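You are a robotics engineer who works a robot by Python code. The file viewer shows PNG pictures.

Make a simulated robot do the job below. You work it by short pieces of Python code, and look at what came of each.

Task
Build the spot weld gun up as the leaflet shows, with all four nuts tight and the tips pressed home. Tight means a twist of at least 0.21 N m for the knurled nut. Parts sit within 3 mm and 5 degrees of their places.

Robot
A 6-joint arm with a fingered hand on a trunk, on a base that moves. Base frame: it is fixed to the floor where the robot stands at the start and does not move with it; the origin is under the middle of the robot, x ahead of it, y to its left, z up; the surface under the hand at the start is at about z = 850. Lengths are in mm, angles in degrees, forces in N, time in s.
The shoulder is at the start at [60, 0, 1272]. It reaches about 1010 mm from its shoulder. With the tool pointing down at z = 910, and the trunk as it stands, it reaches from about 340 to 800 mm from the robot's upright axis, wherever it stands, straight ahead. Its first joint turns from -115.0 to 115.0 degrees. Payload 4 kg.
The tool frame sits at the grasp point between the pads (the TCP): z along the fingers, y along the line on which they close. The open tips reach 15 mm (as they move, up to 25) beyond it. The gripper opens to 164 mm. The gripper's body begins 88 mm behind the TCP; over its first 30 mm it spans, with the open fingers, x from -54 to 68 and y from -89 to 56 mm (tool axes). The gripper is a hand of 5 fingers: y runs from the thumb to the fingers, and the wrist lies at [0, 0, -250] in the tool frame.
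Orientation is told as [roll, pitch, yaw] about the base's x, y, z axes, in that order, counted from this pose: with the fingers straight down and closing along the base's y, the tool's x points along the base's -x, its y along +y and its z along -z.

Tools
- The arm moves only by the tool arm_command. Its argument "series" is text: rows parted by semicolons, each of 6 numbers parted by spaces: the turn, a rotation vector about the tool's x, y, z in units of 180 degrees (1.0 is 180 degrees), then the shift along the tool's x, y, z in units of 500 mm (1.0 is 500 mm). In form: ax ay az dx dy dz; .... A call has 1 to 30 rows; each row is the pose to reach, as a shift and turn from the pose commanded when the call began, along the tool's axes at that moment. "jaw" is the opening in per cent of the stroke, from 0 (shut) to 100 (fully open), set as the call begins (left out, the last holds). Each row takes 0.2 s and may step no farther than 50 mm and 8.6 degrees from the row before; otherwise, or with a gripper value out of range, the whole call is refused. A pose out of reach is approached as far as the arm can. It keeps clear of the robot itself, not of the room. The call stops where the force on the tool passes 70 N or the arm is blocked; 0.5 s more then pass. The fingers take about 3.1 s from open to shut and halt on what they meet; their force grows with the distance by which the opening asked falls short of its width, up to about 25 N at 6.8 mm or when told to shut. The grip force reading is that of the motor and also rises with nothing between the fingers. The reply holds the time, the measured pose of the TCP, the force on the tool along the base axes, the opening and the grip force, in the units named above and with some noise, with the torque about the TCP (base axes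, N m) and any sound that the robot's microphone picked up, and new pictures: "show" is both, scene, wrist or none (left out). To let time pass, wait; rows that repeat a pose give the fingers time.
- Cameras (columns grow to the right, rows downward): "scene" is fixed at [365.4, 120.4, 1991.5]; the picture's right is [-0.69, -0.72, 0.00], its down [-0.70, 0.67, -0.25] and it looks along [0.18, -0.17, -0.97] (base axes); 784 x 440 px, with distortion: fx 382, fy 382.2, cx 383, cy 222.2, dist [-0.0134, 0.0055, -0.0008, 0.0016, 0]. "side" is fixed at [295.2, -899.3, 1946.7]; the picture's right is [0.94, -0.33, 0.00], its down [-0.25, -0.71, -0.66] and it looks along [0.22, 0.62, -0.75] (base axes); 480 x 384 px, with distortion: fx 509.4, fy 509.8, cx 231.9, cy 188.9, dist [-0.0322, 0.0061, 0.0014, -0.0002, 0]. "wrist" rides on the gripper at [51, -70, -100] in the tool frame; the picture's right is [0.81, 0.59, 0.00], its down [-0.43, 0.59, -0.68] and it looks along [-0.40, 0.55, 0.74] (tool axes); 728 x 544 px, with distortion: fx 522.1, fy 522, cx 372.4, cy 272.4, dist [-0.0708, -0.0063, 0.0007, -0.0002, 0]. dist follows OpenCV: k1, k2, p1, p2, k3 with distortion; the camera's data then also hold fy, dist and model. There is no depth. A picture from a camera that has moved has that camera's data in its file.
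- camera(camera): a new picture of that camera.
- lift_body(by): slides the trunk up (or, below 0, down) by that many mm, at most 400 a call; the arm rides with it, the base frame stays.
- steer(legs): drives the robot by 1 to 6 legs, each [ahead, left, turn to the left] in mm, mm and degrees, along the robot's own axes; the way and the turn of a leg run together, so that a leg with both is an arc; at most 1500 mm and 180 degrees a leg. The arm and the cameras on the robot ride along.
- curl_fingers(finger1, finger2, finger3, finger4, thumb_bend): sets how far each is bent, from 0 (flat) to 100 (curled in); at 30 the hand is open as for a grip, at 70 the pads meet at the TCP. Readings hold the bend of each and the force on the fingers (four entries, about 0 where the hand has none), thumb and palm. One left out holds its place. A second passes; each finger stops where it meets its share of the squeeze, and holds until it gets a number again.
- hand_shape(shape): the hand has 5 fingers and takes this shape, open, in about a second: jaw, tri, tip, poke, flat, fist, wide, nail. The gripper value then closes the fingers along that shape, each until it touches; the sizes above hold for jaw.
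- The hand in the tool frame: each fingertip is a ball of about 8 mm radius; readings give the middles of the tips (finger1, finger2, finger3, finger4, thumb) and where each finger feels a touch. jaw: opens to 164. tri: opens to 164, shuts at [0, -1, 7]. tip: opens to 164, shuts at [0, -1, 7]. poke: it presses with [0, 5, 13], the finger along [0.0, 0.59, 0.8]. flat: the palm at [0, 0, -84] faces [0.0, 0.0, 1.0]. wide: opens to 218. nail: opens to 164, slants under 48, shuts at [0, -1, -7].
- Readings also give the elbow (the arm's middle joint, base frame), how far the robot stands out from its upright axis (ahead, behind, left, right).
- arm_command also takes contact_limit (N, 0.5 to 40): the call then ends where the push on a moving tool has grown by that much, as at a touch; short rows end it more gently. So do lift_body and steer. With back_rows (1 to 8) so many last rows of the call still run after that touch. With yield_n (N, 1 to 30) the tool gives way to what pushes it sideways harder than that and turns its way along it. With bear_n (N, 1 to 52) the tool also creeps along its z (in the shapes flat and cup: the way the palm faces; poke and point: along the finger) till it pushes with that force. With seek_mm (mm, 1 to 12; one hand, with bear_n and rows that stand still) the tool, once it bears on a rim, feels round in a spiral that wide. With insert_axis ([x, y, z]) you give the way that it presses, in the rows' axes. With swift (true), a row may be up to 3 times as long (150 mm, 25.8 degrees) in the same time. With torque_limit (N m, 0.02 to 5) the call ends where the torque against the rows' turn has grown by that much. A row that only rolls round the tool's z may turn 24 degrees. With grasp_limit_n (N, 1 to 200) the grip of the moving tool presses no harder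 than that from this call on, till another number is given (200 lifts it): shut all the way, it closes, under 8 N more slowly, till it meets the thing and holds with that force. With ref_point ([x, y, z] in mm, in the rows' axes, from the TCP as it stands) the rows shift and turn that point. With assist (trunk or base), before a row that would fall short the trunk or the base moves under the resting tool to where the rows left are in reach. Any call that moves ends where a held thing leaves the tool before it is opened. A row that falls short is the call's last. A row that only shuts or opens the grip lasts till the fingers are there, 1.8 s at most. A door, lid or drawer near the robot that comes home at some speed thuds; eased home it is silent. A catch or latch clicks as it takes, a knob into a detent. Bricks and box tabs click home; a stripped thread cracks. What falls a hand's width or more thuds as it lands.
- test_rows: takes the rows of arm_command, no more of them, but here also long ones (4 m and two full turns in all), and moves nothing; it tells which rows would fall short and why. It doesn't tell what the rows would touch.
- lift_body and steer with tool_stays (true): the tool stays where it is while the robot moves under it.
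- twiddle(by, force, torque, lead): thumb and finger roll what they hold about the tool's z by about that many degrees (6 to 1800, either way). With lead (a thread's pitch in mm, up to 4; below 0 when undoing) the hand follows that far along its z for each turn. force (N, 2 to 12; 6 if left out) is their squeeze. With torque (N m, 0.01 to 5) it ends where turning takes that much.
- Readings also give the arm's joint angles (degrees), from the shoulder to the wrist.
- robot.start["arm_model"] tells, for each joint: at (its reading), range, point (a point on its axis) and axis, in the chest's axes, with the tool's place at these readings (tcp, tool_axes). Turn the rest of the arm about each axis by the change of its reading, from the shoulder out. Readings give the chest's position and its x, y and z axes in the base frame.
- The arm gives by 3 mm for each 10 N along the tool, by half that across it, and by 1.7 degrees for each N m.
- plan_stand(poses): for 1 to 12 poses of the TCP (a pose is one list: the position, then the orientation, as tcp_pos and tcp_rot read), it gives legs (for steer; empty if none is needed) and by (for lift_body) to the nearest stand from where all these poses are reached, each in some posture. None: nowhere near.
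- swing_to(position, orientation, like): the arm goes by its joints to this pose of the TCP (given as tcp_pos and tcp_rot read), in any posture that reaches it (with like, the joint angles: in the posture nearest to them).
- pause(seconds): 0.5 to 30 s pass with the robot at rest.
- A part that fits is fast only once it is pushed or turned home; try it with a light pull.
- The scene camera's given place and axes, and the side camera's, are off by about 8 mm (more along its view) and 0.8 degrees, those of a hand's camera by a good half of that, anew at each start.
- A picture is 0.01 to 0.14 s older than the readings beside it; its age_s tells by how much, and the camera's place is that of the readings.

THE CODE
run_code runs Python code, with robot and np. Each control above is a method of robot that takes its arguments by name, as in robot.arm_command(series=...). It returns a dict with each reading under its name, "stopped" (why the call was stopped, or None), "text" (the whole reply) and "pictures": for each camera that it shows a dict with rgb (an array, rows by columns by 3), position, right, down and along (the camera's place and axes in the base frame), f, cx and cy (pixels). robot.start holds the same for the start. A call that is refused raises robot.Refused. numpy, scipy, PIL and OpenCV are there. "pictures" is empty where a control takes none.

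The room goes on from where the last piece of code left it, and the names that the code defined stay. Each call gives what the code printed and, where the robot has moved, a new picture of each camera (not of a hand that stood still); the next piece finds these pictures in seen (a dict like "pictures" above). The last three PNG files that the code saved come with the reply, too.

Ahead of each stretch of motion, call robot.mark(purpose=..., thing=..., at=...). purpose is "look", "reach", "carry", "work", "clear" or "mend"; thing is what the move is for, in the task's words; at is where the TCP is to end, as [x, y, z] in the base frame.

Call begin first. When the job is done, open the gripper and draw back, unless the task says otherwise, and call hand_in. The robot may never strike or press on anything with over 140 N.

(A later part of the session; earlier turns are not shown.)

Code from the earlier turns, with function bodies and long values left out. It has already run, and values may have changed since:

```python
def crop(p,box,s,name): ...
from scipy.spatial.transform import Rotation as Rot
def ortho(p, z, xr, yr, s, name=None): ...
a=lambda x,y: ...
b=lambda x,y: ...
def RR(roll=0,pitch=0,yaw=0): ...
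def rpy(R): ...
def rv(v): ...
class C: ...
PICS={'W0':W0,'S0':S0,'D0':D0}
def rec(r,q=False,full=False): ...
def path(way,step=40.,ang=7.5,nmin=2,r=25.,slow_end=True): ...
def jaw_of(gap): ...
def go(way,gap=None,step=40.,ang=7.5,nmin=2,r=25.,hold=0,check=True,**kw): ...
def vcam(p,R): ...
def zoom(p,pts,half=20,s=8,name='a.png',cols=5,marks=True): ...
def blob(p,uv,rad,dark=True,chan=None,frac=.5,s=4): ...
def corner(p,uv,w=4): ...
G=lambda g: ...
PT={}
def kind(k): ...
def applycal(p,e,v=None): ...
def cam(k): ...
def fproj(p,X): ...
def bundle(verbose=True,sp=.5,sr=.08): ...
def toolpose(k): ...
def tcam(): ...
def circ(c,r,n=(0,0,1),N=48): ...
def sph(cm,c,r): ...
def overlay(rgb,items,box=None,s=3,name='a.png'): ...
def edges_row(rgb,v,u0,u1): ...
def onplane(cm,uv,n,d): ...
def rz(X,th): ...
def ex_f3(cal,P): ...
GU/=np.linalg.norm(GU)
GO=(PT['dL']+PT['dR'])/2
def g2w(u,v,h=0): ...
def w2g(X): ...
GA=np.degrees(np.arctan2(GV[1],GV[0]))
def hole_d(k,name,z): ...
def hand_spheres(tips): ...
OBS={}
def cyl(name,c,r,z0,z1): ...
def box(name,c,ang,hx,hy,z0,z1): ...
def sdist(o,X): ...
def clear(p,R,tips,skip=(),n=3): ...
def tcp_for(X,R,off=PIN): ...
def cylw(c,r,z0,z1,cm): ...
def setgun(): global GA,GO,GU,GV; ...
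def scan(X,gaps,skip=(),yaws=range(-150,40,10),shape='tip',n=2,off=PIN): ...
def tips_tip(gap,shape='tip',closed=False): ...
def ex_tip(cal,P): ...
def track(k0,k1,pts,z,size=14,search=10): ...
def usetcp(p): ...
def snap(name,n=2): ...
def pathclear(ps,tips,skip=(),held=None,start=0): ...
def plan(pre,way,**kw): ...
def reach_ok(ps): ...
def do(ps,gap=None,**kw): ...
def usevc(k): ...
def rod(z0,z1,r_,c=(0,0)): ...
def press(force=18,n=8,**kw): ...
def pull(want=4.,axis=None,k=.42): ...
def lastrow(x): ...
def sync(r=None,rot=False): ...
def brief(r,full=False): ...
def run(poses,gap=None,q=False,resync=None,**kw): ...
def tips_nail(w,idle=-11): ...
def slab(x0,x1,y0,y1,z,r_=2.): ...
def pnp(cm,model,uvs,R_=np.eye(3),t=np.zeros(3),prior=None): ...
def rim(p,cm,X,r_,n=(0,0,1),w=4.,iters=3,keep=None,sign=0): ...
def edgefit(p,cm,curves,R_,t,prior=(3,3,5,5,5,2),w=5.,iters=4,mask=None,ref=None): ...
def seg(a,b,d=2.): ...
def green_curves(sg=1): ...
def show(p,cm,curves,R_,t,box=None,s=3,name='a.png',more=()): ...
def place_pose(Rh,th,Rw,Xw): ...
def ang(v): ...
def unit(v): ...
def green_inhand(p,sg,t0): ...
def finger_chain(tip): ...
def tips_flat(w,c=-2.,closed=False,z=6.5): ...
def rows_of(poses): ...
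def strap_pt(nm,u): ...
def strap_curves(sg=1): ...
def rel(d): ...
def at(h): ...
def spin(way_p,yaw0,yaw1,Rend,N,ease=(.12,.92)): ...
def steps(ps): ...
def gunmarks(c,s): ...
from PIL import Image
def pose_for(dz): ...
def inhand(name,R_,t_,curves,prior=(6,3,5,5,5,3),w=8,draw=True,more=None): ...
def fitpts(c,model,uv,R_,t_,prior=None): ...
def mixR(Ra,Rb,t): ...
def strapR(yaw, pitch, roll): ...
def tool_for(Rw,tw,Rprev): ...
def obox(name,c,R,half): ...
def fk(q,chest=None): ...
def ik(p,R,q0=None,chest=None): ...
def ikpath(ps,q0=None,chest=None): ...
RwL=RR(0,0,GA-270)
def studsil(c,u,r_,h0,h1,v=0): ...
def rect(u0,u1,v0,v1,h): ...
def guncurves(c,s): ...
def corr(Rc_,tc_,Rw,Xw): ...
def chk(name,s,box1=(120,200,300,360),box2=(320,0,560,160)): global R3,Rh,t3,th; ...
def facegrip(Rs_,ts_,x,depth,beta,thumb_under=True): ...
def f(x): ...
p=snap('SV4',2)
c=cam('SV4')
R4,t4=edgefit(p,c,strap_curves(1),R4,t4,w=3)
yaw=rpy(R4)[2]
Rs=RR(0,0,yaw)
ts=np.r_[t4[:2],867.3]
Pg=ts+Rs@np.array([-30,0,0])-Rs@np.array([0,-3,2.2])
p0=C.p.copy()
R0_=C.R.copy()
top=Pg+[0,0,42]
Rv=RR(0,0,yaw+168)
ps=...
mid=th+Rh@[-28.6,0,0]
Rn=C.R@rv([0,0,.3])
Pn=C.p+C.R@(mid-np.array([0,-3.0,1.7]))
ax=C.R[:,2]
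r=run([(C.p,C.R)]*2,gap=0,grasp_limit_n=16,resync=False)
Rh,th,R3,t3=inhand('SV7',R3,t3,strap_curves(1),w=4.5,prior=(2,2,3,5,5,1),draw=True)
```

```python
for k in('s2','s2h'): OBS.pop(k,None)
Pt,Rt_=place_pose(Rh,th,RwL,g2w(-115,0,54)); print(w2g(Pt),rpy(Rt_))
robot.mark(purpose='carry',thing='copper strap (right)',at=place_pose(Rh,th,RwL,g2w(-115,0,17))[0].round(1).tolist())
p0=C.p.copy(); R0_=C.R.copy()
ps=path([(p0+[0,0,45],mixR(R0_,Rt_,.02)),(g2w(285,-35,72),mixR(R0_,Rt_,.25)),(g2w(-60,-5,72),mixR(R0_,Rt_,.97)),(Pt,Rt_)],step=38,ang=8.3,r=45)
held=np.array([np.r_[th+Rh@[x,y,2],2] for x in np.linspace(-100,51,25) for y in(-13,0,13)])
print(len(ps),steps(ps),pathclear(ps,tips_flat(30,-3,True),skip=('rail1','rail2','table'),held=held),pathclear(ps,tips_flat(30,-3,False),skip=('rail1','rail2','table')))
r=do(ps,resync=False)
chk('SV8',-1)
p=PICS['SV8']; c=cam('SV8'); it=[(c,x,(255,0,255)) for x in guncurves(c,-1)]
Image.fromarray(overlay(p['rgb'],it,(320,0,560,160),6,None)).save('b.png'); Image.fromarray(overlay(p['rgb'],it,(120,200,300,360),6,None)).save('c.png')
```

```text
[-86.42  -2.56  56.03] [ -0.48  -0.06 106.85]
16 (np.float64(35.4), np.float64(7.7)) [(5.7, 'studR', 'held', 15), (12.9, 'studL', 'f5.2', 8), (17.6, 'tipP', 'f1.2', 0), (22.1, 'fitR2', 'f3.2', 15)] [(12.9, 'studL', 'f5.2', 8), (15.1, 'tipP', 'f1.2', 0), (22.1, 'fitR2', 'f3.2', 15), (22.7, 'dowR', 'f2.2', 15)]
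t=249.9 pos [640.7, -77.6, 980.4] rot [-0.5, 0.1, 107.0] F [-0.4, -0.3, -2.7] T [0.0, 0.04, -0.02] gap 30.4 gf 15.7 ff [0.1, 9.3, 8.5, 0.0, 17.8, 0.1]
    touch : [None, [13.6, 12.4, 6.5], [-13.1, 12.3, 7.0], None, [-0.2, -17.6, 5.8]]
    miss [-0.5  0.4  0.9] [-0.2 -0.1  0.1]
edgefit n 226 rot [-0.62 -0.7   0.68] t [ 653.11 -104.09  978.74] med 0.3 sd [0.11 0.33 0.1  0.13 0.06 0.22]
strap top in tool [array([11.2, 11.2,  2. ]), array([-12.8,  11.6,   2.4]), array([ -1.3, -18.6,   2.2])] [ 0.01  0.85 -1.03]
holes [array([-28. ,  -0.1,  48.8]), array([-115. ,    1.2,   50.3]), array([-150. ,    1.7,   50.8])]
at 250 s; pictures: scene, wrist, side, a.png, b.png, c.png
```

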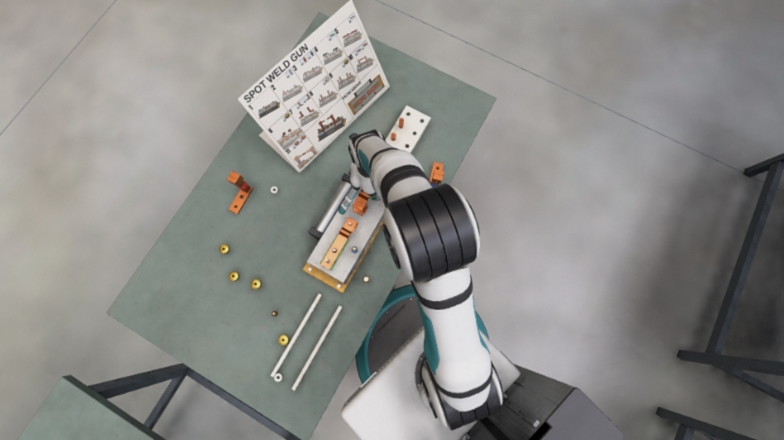

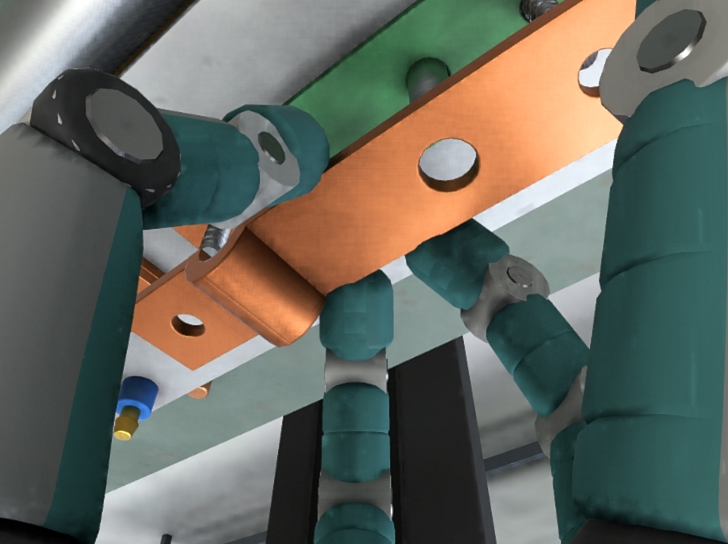

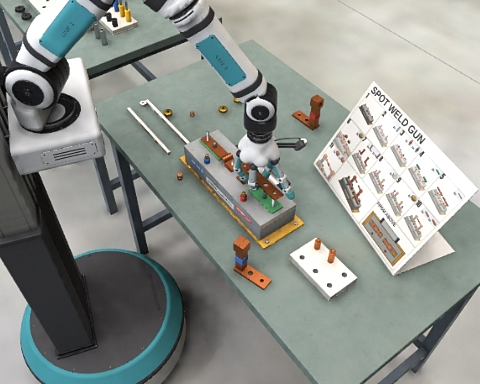

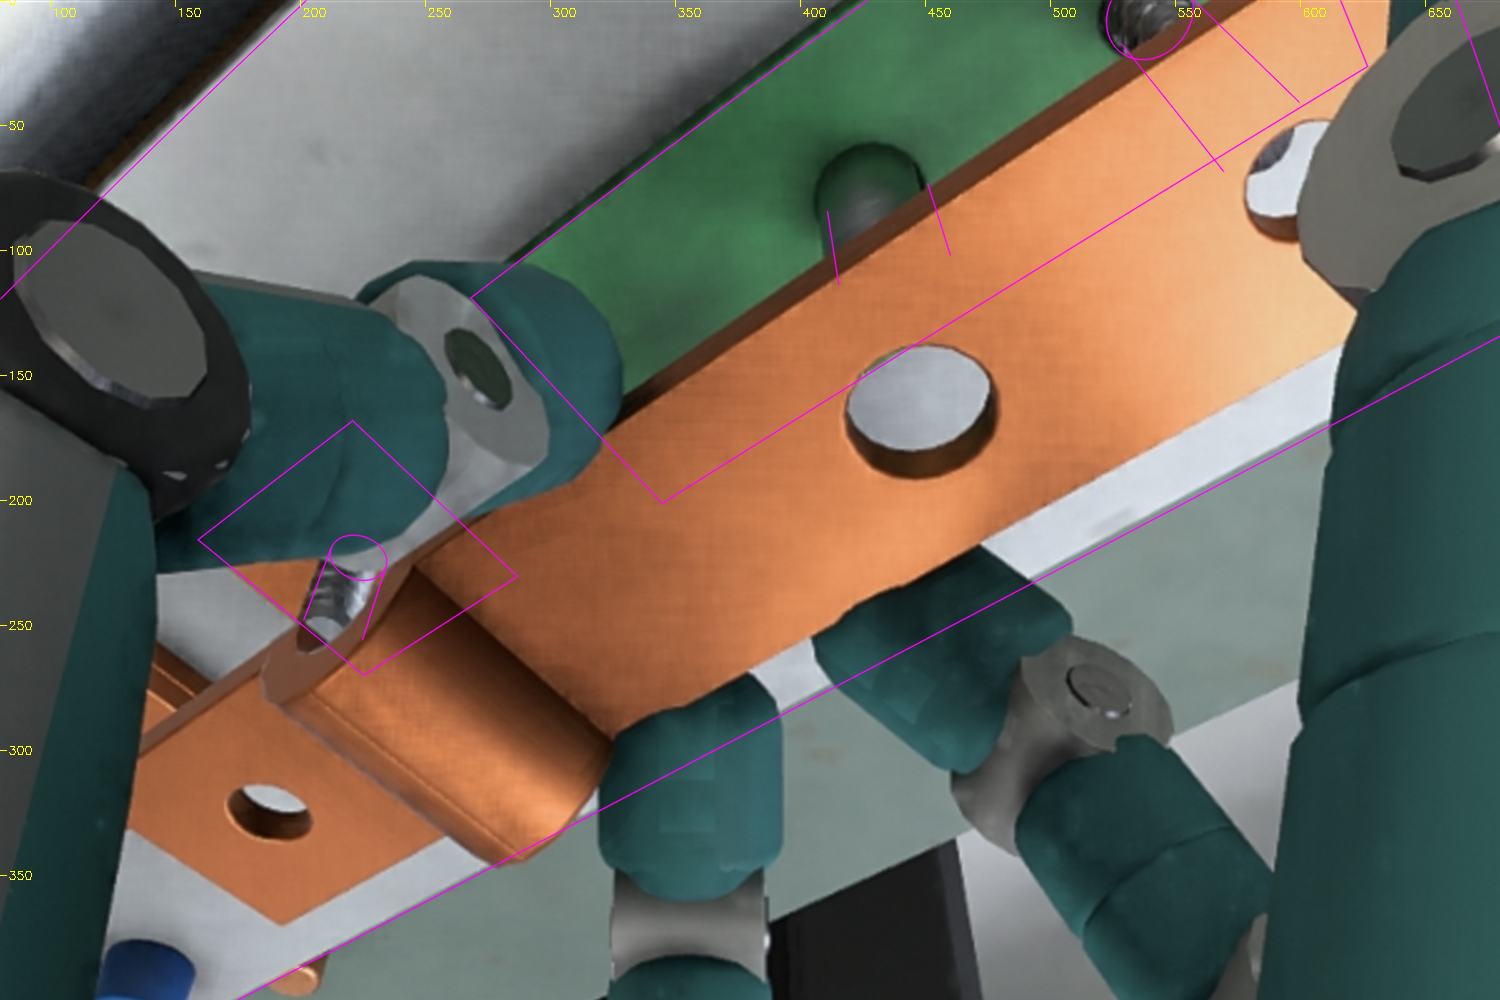

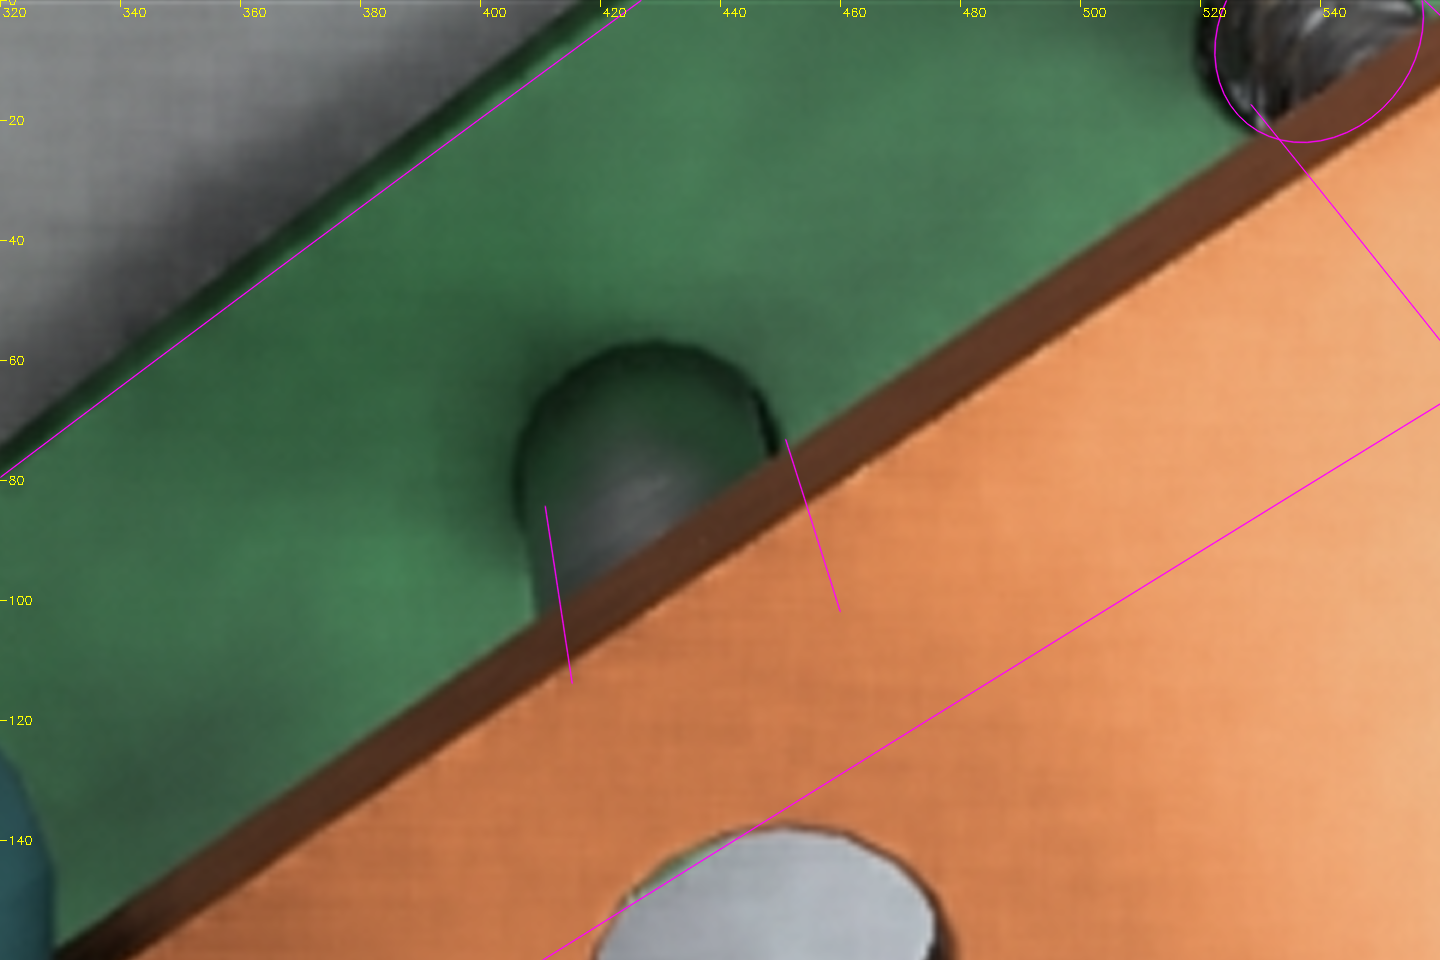

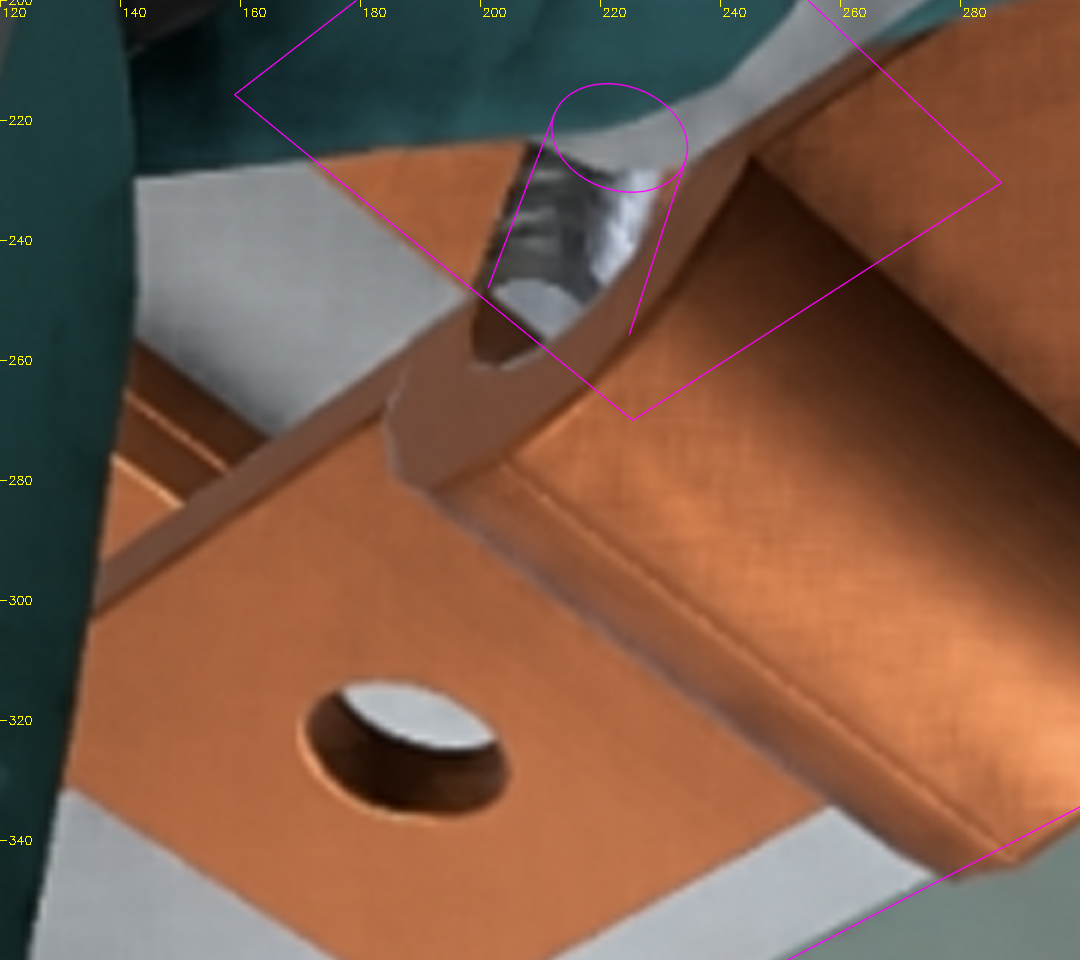

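```python
Pn,Rn=corr(R3,t3,RwL,g2w(-114.3,.6,51))
r=run([((C.p+Pn)/2+(Pn-C.p)*[.3,.3,0],Rn),(Pn,Rn)],resync=False)
chk('SV9',-1)
p=PICS['SV9']; c=cam('SV9'); it=[(c,x,(255,0,255)) for x in guncurves(c,-1)]
Image.fromarray(overlay(p['rgb'],it,(380,0,640,160),5.5,None)).save('b.png'); Image.fromarray(overlay(p['rgb'],it,(120,200,300,360),6,None)).save('c.png')
```

```text
t=250.8 pos [639.9, -76.6, 976.0] rot [0.1, -0.8, 105.9] F [0.0, -0.8, -1.5] T [0.0, -0.03, 0.02] gap 30.2 gf 16.1 ff [0.0, 9.4, 8.6, 0.1, 17.8, 0.0]
    touch : [None, [13.0, 10.9, 6.0], [-12.8, 12.1, 5.8], None, [-0.3, -17.9, 5.8]]
    miss [-1.   0.8  0.2] [-0.2  0.  -0.1]
edgefit n 224 rot [-0.25  0.55 -0.45] t [ 651.49 -103.18  973.65] med 0.32 sd [0.12 0.41 0.12 0.18 0.06 0.31]
strap top in tool [array([10.9, 11.3,  2.1]), array([-13.1,  11.5,   2.5]), array([ -1.4, -18.6,   2.6])] [-0.59  0.94 -0.57]
holes [array([-26.6,   0.9,  45. ]), array([-113.6,   -0.2,   45.2]), array([-148.6,   -0.6,   45.2])]
at 251 s; pictures: scene, wrist, side, a.png, b.png, c.png
```

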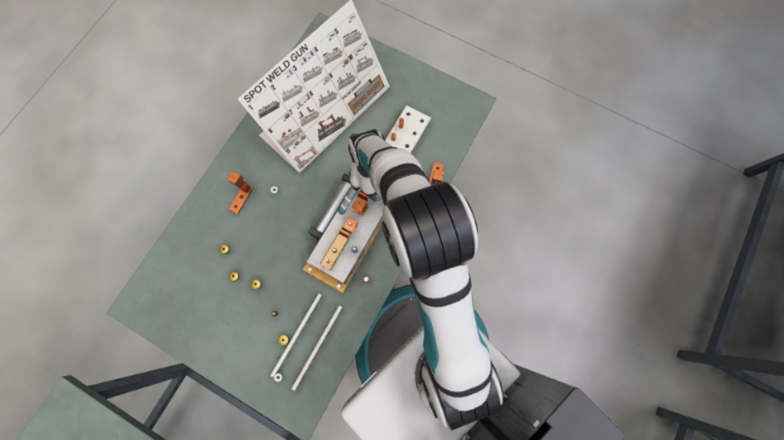

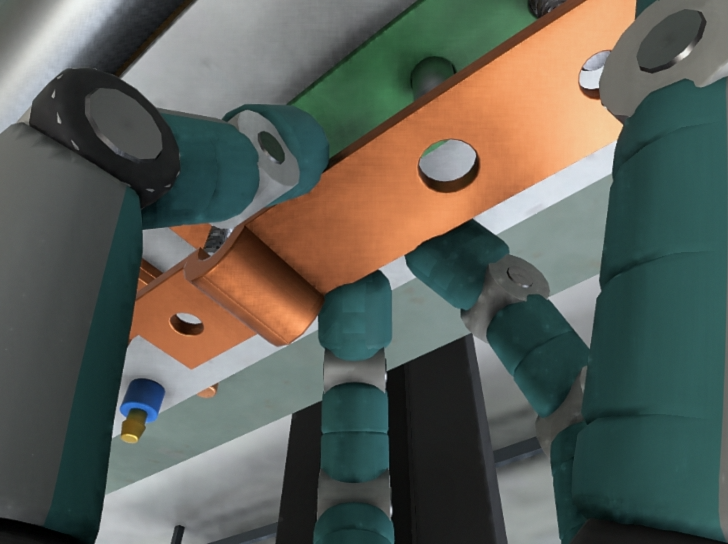

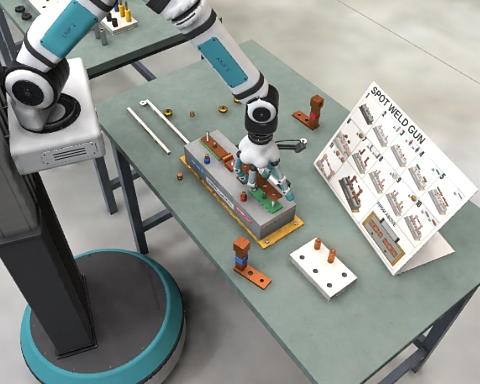

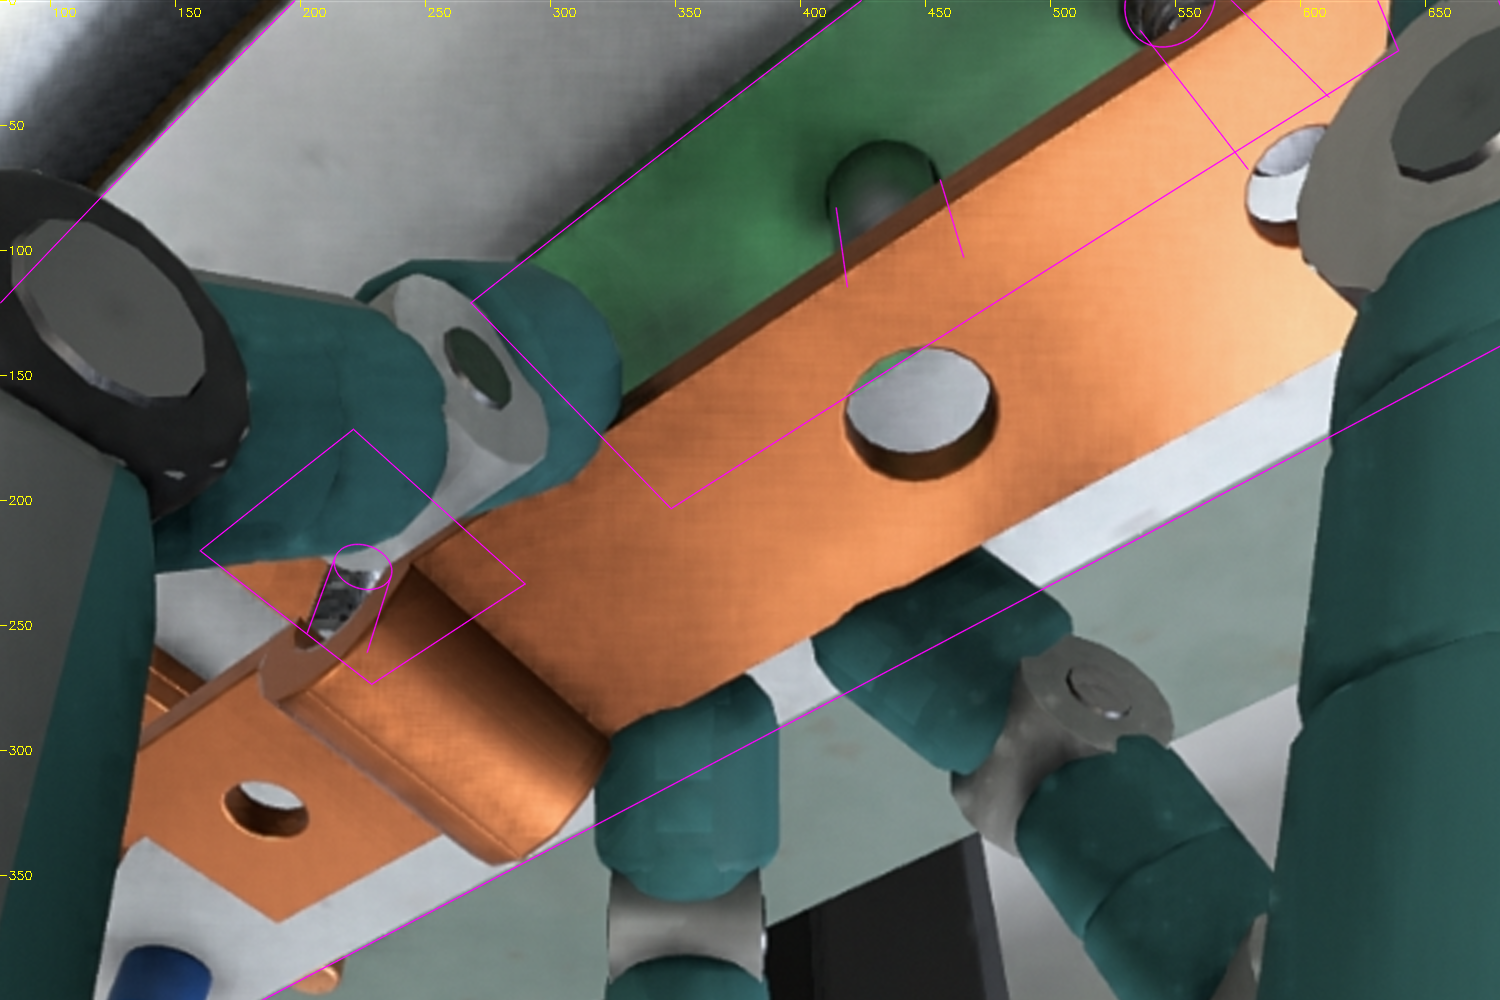

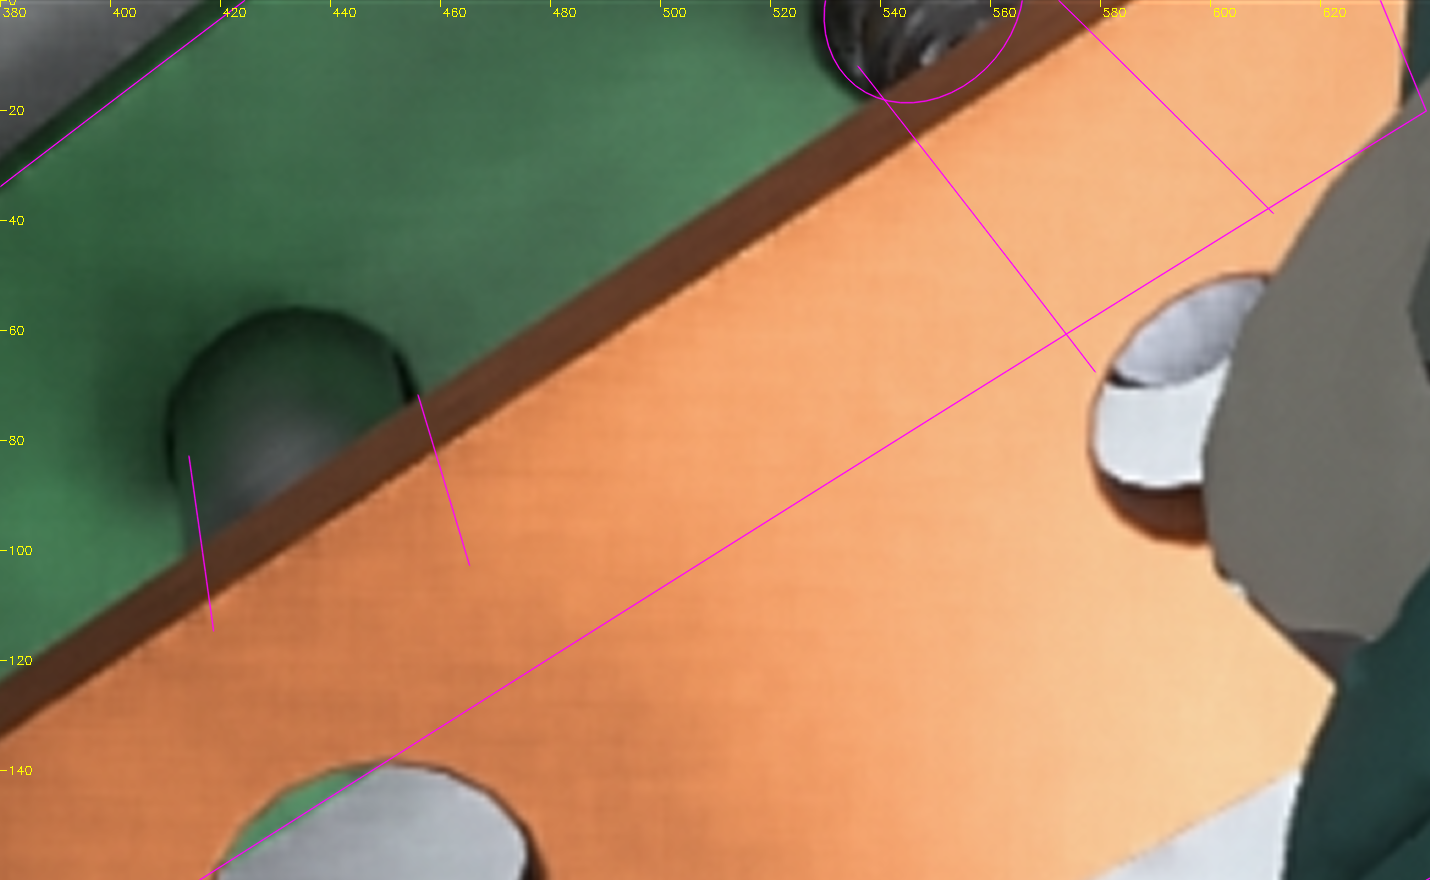

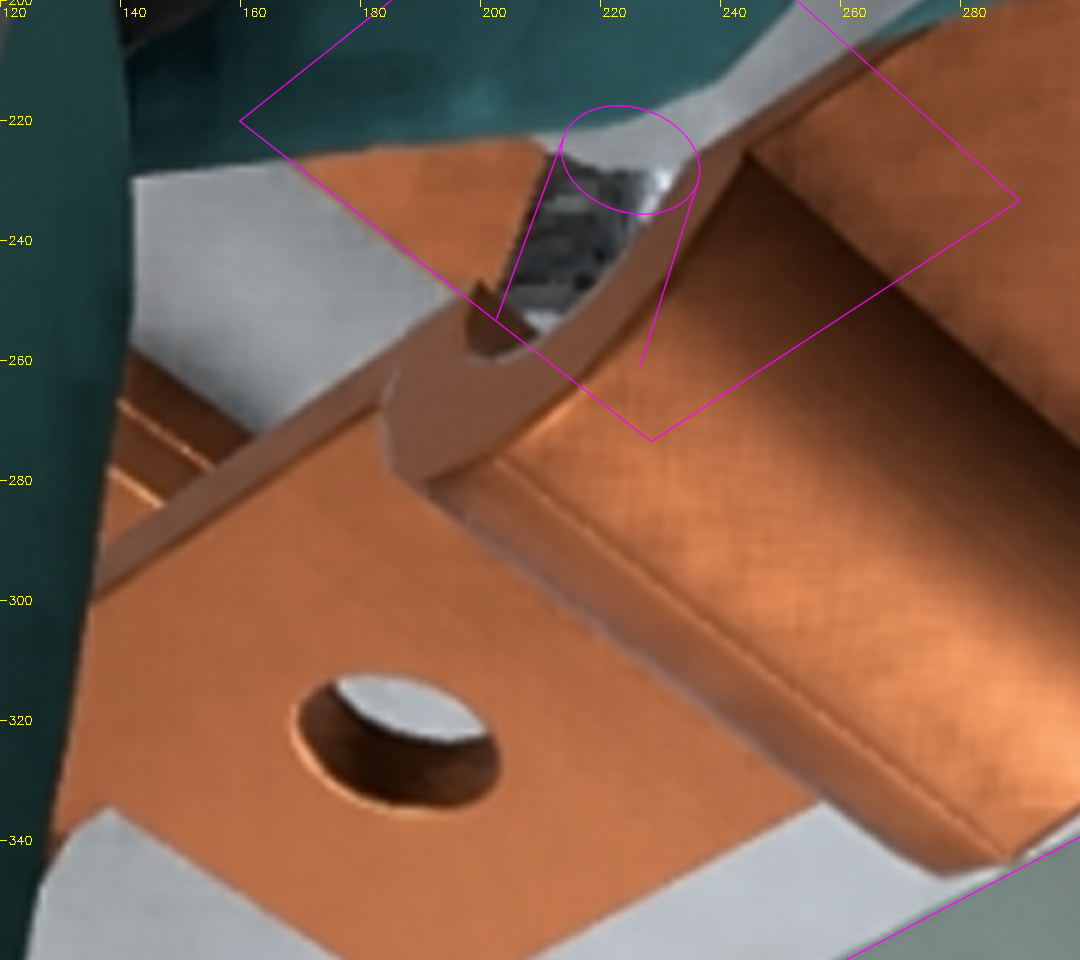

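```python
Pn,Rn=corr(R3,t3,rv([0,0,-.15])@RwL,g2w(-114.5,.3,50.2))
r=run([(Pn-[0,0,d],Rn) for d in(0,2,4.5,8,12.5,16.5,18.5)],contact_limit=2.5,resync=False)
chk('SV10',-1)
```

```text
t=252.7 pos [640.7, -77.7, 956.3] rot [-0.5, -1.1, 106.8] F [-0.7, 0.1, -2.3] T [-0.07, -0.01, 0.02] gap 30.1 gf 15.7 ff [0.1, 9.3, 8.7, 0.1, 17.9, 0.0]
    touch : [None, [12.5, 10.6, 6.4], [-12.8, 12.2, 5.9], None, [0.5, -17.9, 5.6]]
    miss [-0.6  0.6 -1. ] [-0.1  0.1  0.2]
edgefit n 219 rot [ 0.42  0.21 -0.03] t [ 652.58 -104.16  953.33] med 0.29 sd [0.11 0.35 0.09 0.12 0.06 0.21]
strap top in tool [array([11. , 11.5,  2.4]), array([-13. ,  11.7,   2.6]), array([ -1.3, -18.4,   2.9])] [-0.67  0.47 -0.53]
holes [array([-27.8,   0.4,  25.8]), array([-114.8,    0.6,   24.8]), array([-149.8,    0.7,   24.5])]
at 253 s; pictures: scene, wrist, side, a.png
```

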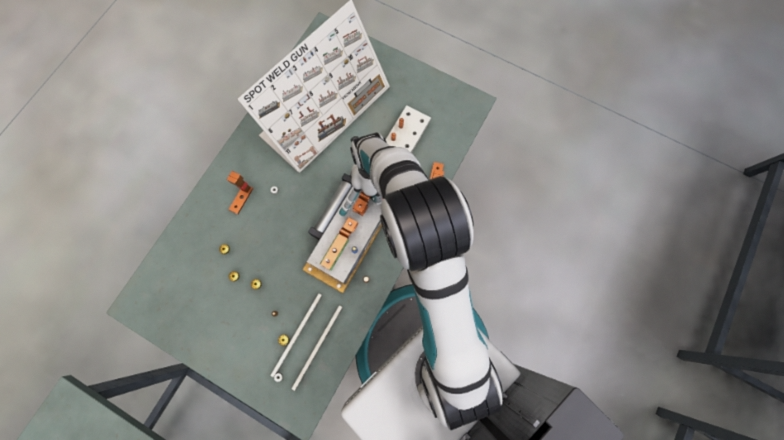

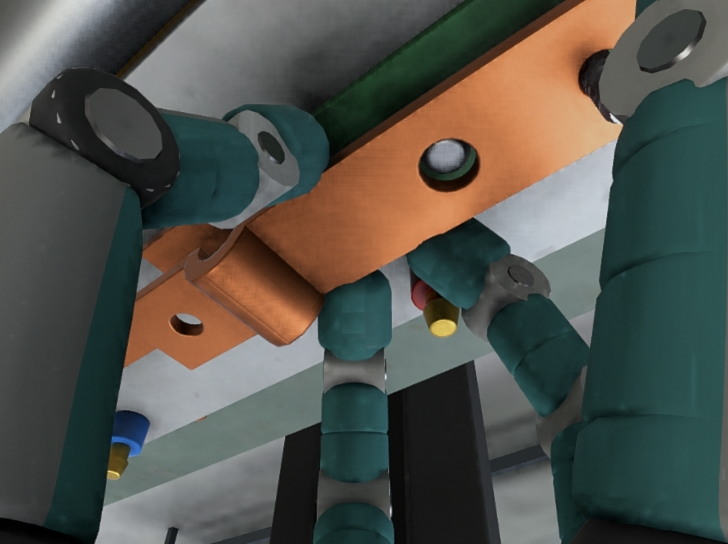

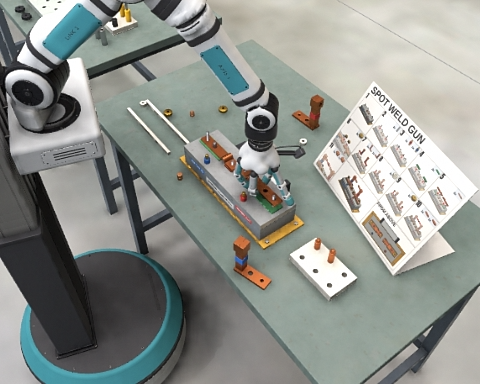

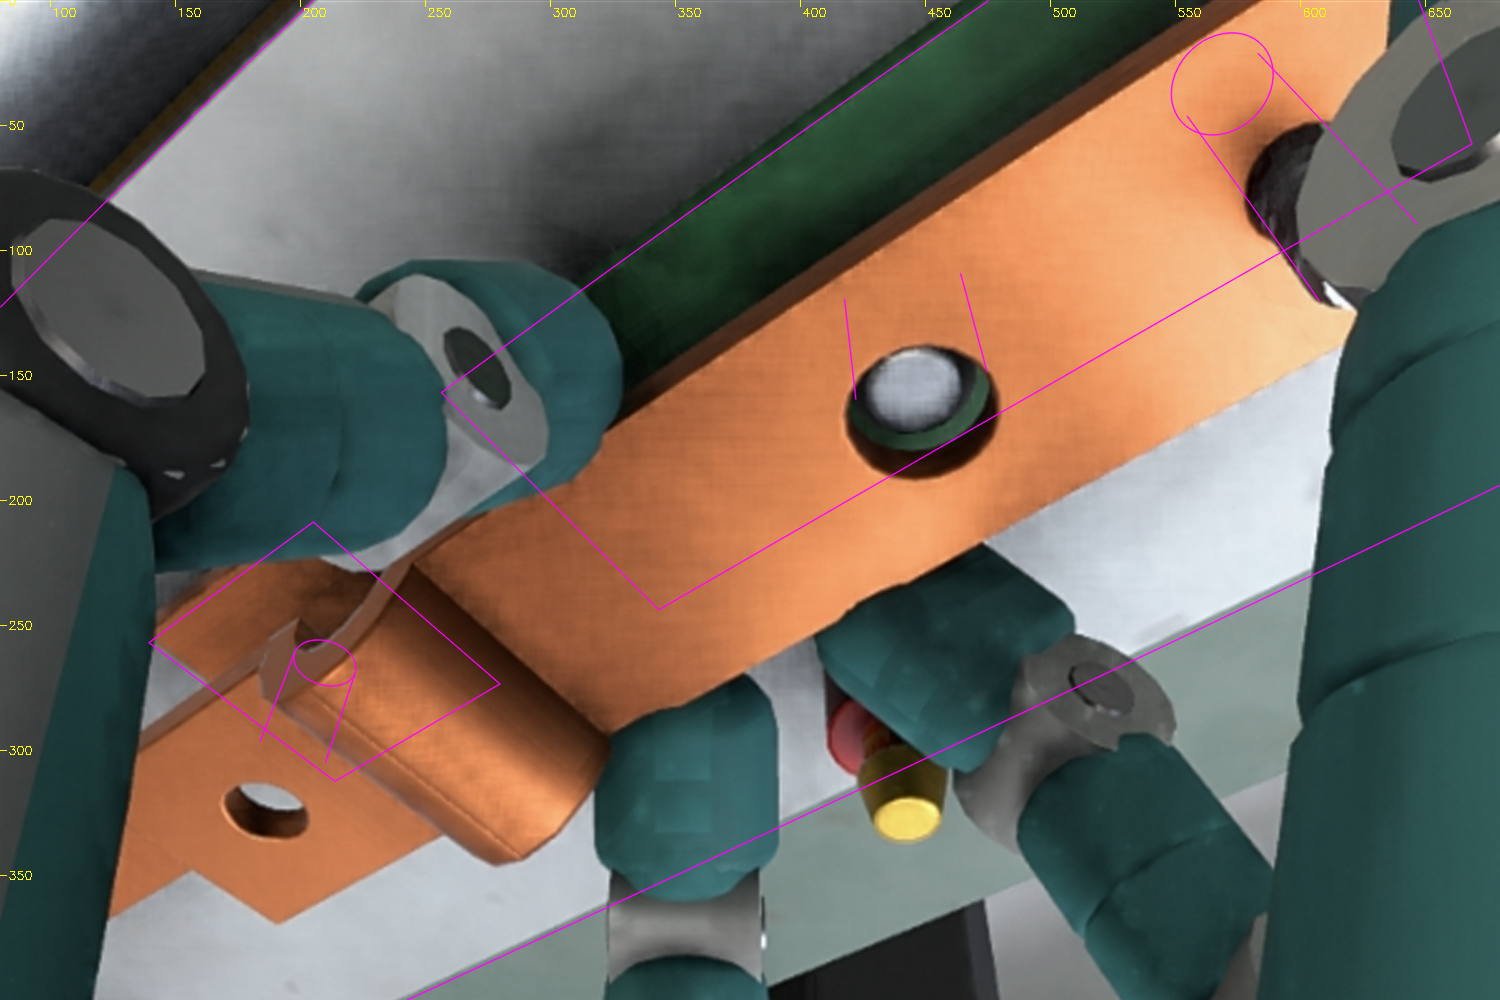

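```python
p0=C.p.copy()+GU*.2
r=run([(p0-[0,0,d],C.R) for d in(2,4,6,8.5,11,12.5)],contact_limit=3,resync=False)
chk('SV11',-1)
```

```text
t=254.2 pos [640.5, -78.8, 945.0] rot [-0.5, -1.1, 106.8] F [0.8, -0.7, -2.4] T [-0.02, 0.0, 0.01] gap 30.6 gf 15.8 ff [0.0, 9.7, 8.9, 0.0, 18.6, 0.0]
    touch : [None, [12.2, 11.5, 5.9], [-13.2, 12.4, 6.4], None, [-0.1, -18.9, 6.7]]
    miss [-0.7 -0.7  0.2] [-0.1  0.1  0.2]
edgefit n 217 rot [ 0.75 -0.67 -0.16] t [ 651.91 -105.44  941.77] med 0.46 sd [0.13 0.37 0.11 0.14 0.09 0.28]
strap top in tool [array([11. , 11.9,  2.7]), array([-13. ,  12.1,   2.7]), array([ -1.2, -18. ,   2.6])] [ 0.2  -0.05 -0.39]
holes [array([-28.8,  -0.3,  15. ]), array([-115.7,   -0.3,   13.3]), array([-150.7,   -0.4,   12.6])]
at 254 s; pictures: scene, wrist, side, a.png
```

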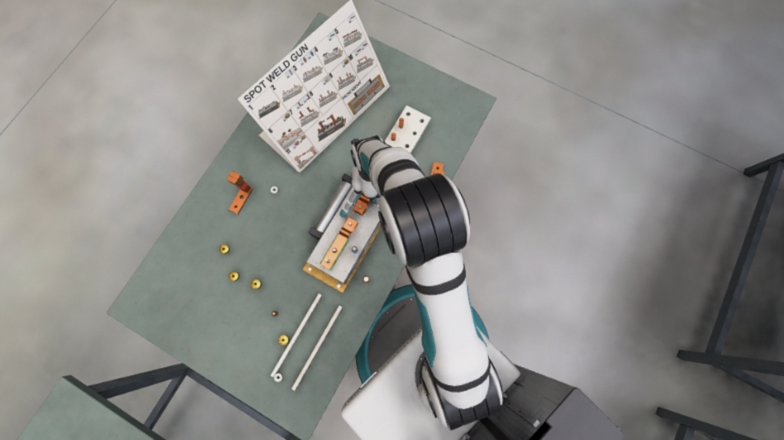

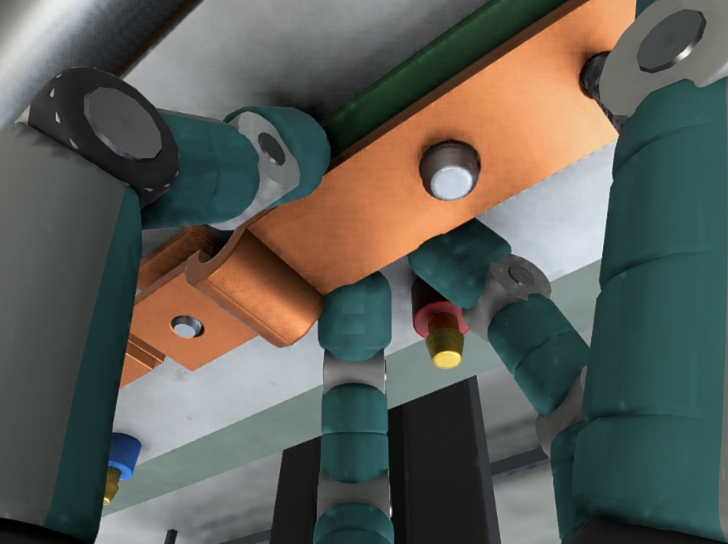

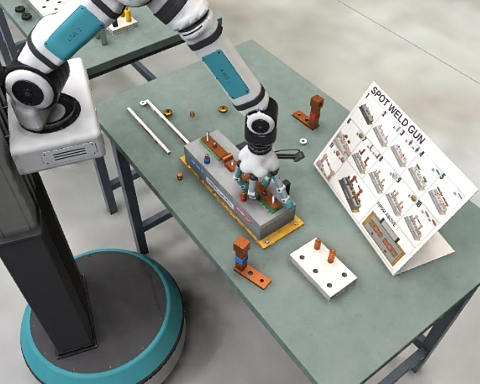

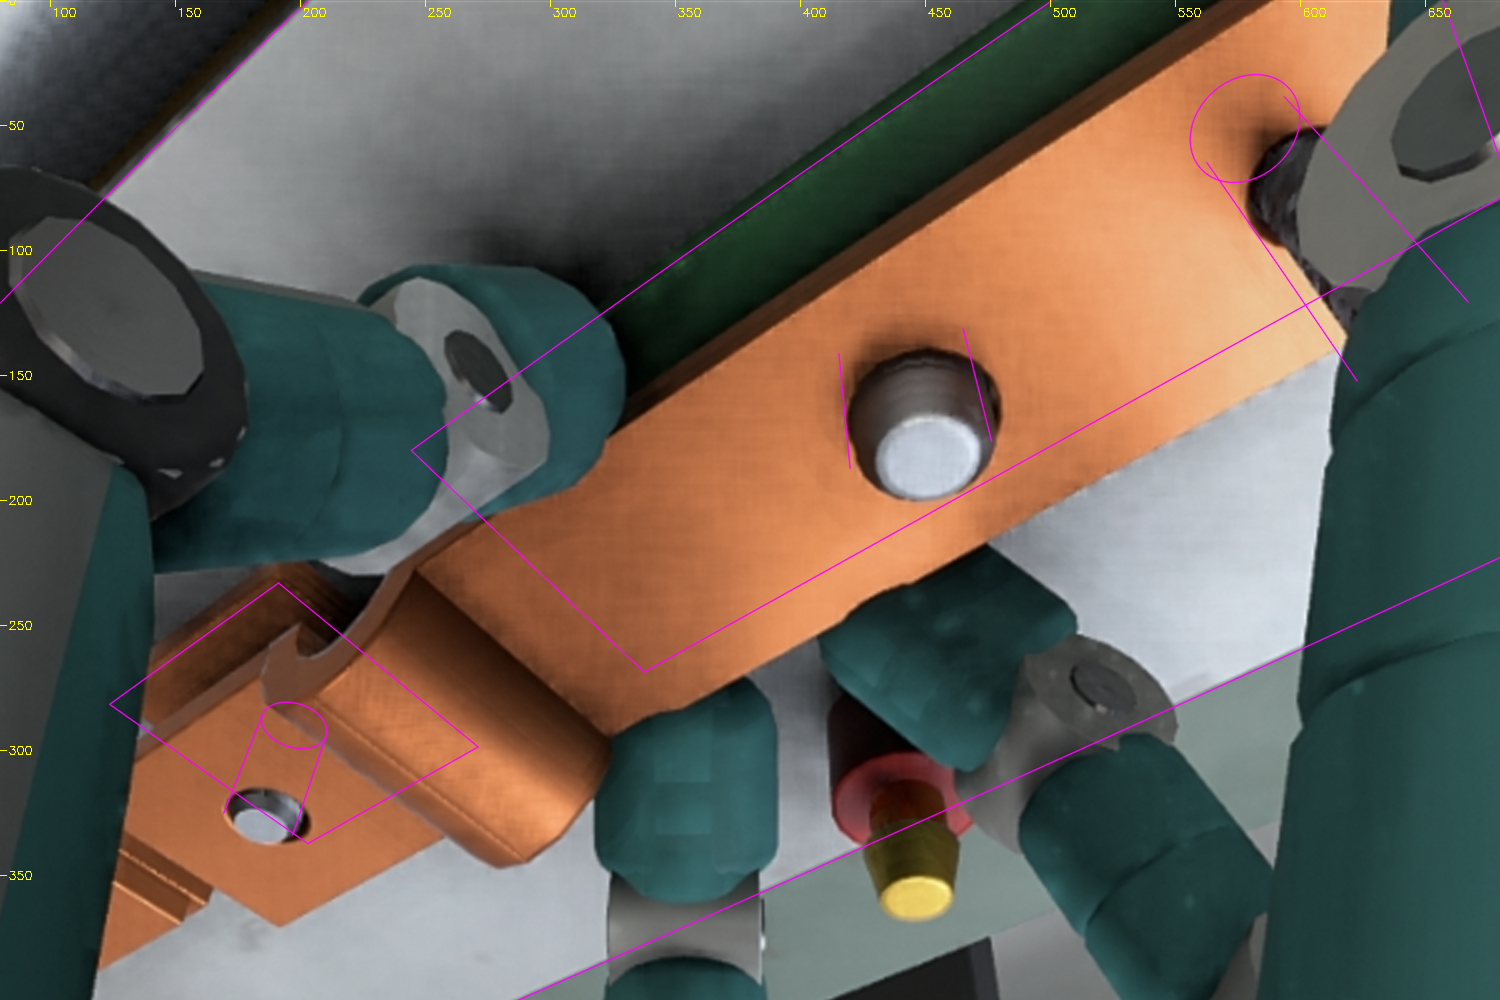

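```python
box('strapR',g2w(-90.3,0),GA,15,77.8,GO[2]+4,GO[2]+8.6); box('humpR',g2w(-55.8,0),GA,15,12,GO[2]+4,GO[2]+19)
box('strapL',g2w(90.3,0),GA,15,77.8,GO[2]+4,GO[2]+8.6); box('humpL',g2w(55.8,0),GA,15,12,GO[2]+4,GO[2]+19)
for psi in(-71,-80,-91,-100,-105,-110,-115):
    R=RR(0,0,psi); P=g2w(28,0,17+6.3)-R@np.array([0,-1,0])
    print(psi,clear(P,R,tips_tip(25,closed=True),skip=('cstudL',),n=3),clear(P,R,tips_tip(30),skip=('cstudL',),n=2))
Rn_=RR(0,0,-106); Pg=np.r_[PT['n3'][:2],866.5]-Rn_@np.array([0,-1,0]); print(clear(Pg,Rn_,tips_tip(40),skip=('n3',)),clear(Pg,Rn_,tips_tip(26,closed=True),skip=('n3',)))
p0=C.p.copy(); R0_=C.R.copy(); hov=Pg+[0,0,26]
ps=plan([(p0,R0_),(p0+[0,0,3],R0_)],[(p0+[0,0,55],mixR(R0_,Rn_,.04)),(g2w(200,110,75),mixR(R0_,Rn_,.75)),(hov+[0,0,50],Rn_),(hov,Rn_)],step=44,ang=8.4,r=40)
print(len(ps),steps(ps),pathclear(ps,tips_tip(40),start=2)); reach_ok(ps)
robot.mark(purpose='clear',thing='copper strap (right)',at=(p0+[0,0,50]).round(1).tolist())
r=run(ps[:5],gap=40,resync=False)
p=snap('SV12',2); crop(p,(0,0,728,544),2,'b.png')
robot.mark(purpose='reach',thing='knurled nut',at=Pg.round(1).tolist())
r=run(ps[5:]); print(r['fingertips'])
p=snap('N1',3); c=cam('N1'); X=np.r_[PT['n3'][:2],862.5]
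overlay(p['rgb'],[(c,circ(X,14),(255,0,255)),(c,circ(X,4),(255,0,255)),(c,circ(X-[0,0,12],14),(0,255,255))],(240,80,480,300),5,'a.png')
```

```text
-71 [(-4.6, 'humpL', 'f2.2'), (0.0, 'humpR', 'f4.2'), (-0.0, 'strapL', 'f2.2')] [(-4.0, 'humpL', 'f2.2'), (0.7, 'strapL', 'f2.2')]
-80 [(-1.3, 'humpL', 'f2.2'), (-0.4, 'strapL', 'f1.2'), (-0.1, 'dowL', 'f1.2')] [(-3.2, 'fitR2', 'f4.2'), (-0.7, 'humpL', 'f2.2')]
-91 [(-13.1, 'dowL', 'f1.2'), (-0.5, 'strapL', 'f1.2'), (1.8, 'humpL', 'f5.2')] [(-8.8, 'studL', 'f1.2'), (0.4, 'strapL', 'f3.2')]
-100 [(-1.3, 'humpL', 'f5.2'), (-0.5, 'strapL', 'f1.2'), (-0.3, 'dowL', 'f1.2')] [(-1.2, 'humpL', 'f5.2'), (0.9, 'strapL', 'f5.2')]
-105 [(-3.1, 'humpL', 'f5.2'), (-0.2, 'strapL', 'f5.2'), (3.0, 'padL', 'f5.2')] [(-3.1, 'humpL', 'f5.2'), (0.5, 'strapL', 'f5.2')]
-110 [(-4.8, 'humpL', 'f5.2'), (-0.3, 'strapL', 'f5.2'), (3.0, 'padL', 'f5.2')] [(-5.0, 'humpL', 'f5.2'), (0.1, 'strapL', 'f5.2')]
-115 [(-6.3, 'humpL', 'f5.2'), (-0.3, 'strapL', 'f5.2'), (3.0, 'padL', 'f5.2')] [(-6.8, 'humpL', 'f5.2'), (-0.2, 'strapL', 'f5.2')]
[(1.3, 'table', 'f5.2'), (10.7, 'n2', 'f2.1'), (27.6, 'gunplate', 'f4.2')] [(1.1, 'table', 'f1.2'), (15.9, 'n2', 'f2.1'), (44.9, 'tipP', 'f5.0')]
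23 (np.float64(34.6), np.float64(8.0)) [(3.5, 'humpR', 'f3.2', 2), (10.1, 'strapR', 'f2.2', 2), (12.1, 'fitR2', 'f3.2', 2), (18.4, 'n3', 'f5.2', 22)]
t=256.7 pos [643.3, -43.8, 1000.4] rot [-0.5, -0.6, 124.4] F [0.3, -0.2, -0.6] T [0.0, -0.02, 0.01] gap 40.8 gf 0.0 ff [0.0, 0.0, 0.0, 0.0, 0.0, 0.0]
    miss [-0.5 -0.3  0.8] [-0.5  0.   0.1]
t=260.8 pos [684.5, 351.7, 892.8] rot [0.0, -0.2, -106.0] F [0.5, 0.0, -0.5] T [-0.05, -0.01, -0.01] gap 40.9 gf 0.1 ff [0.1, 0.0, 0.0, 0.0, 0.0, 0.0]
    miss [-0.5  1.   0.3] [-0.2  0.1 -0. ]
[[113.1, -37.2, -11.1], [15.6, 23.1, 7.9], [-15.8, 22.5, 6.3], [-104.8, -34.6, -3.6], [-0.1, -27.3, 6.3]]
at 261 s; pictures: scene, wrist, side, b.png, a.png
```

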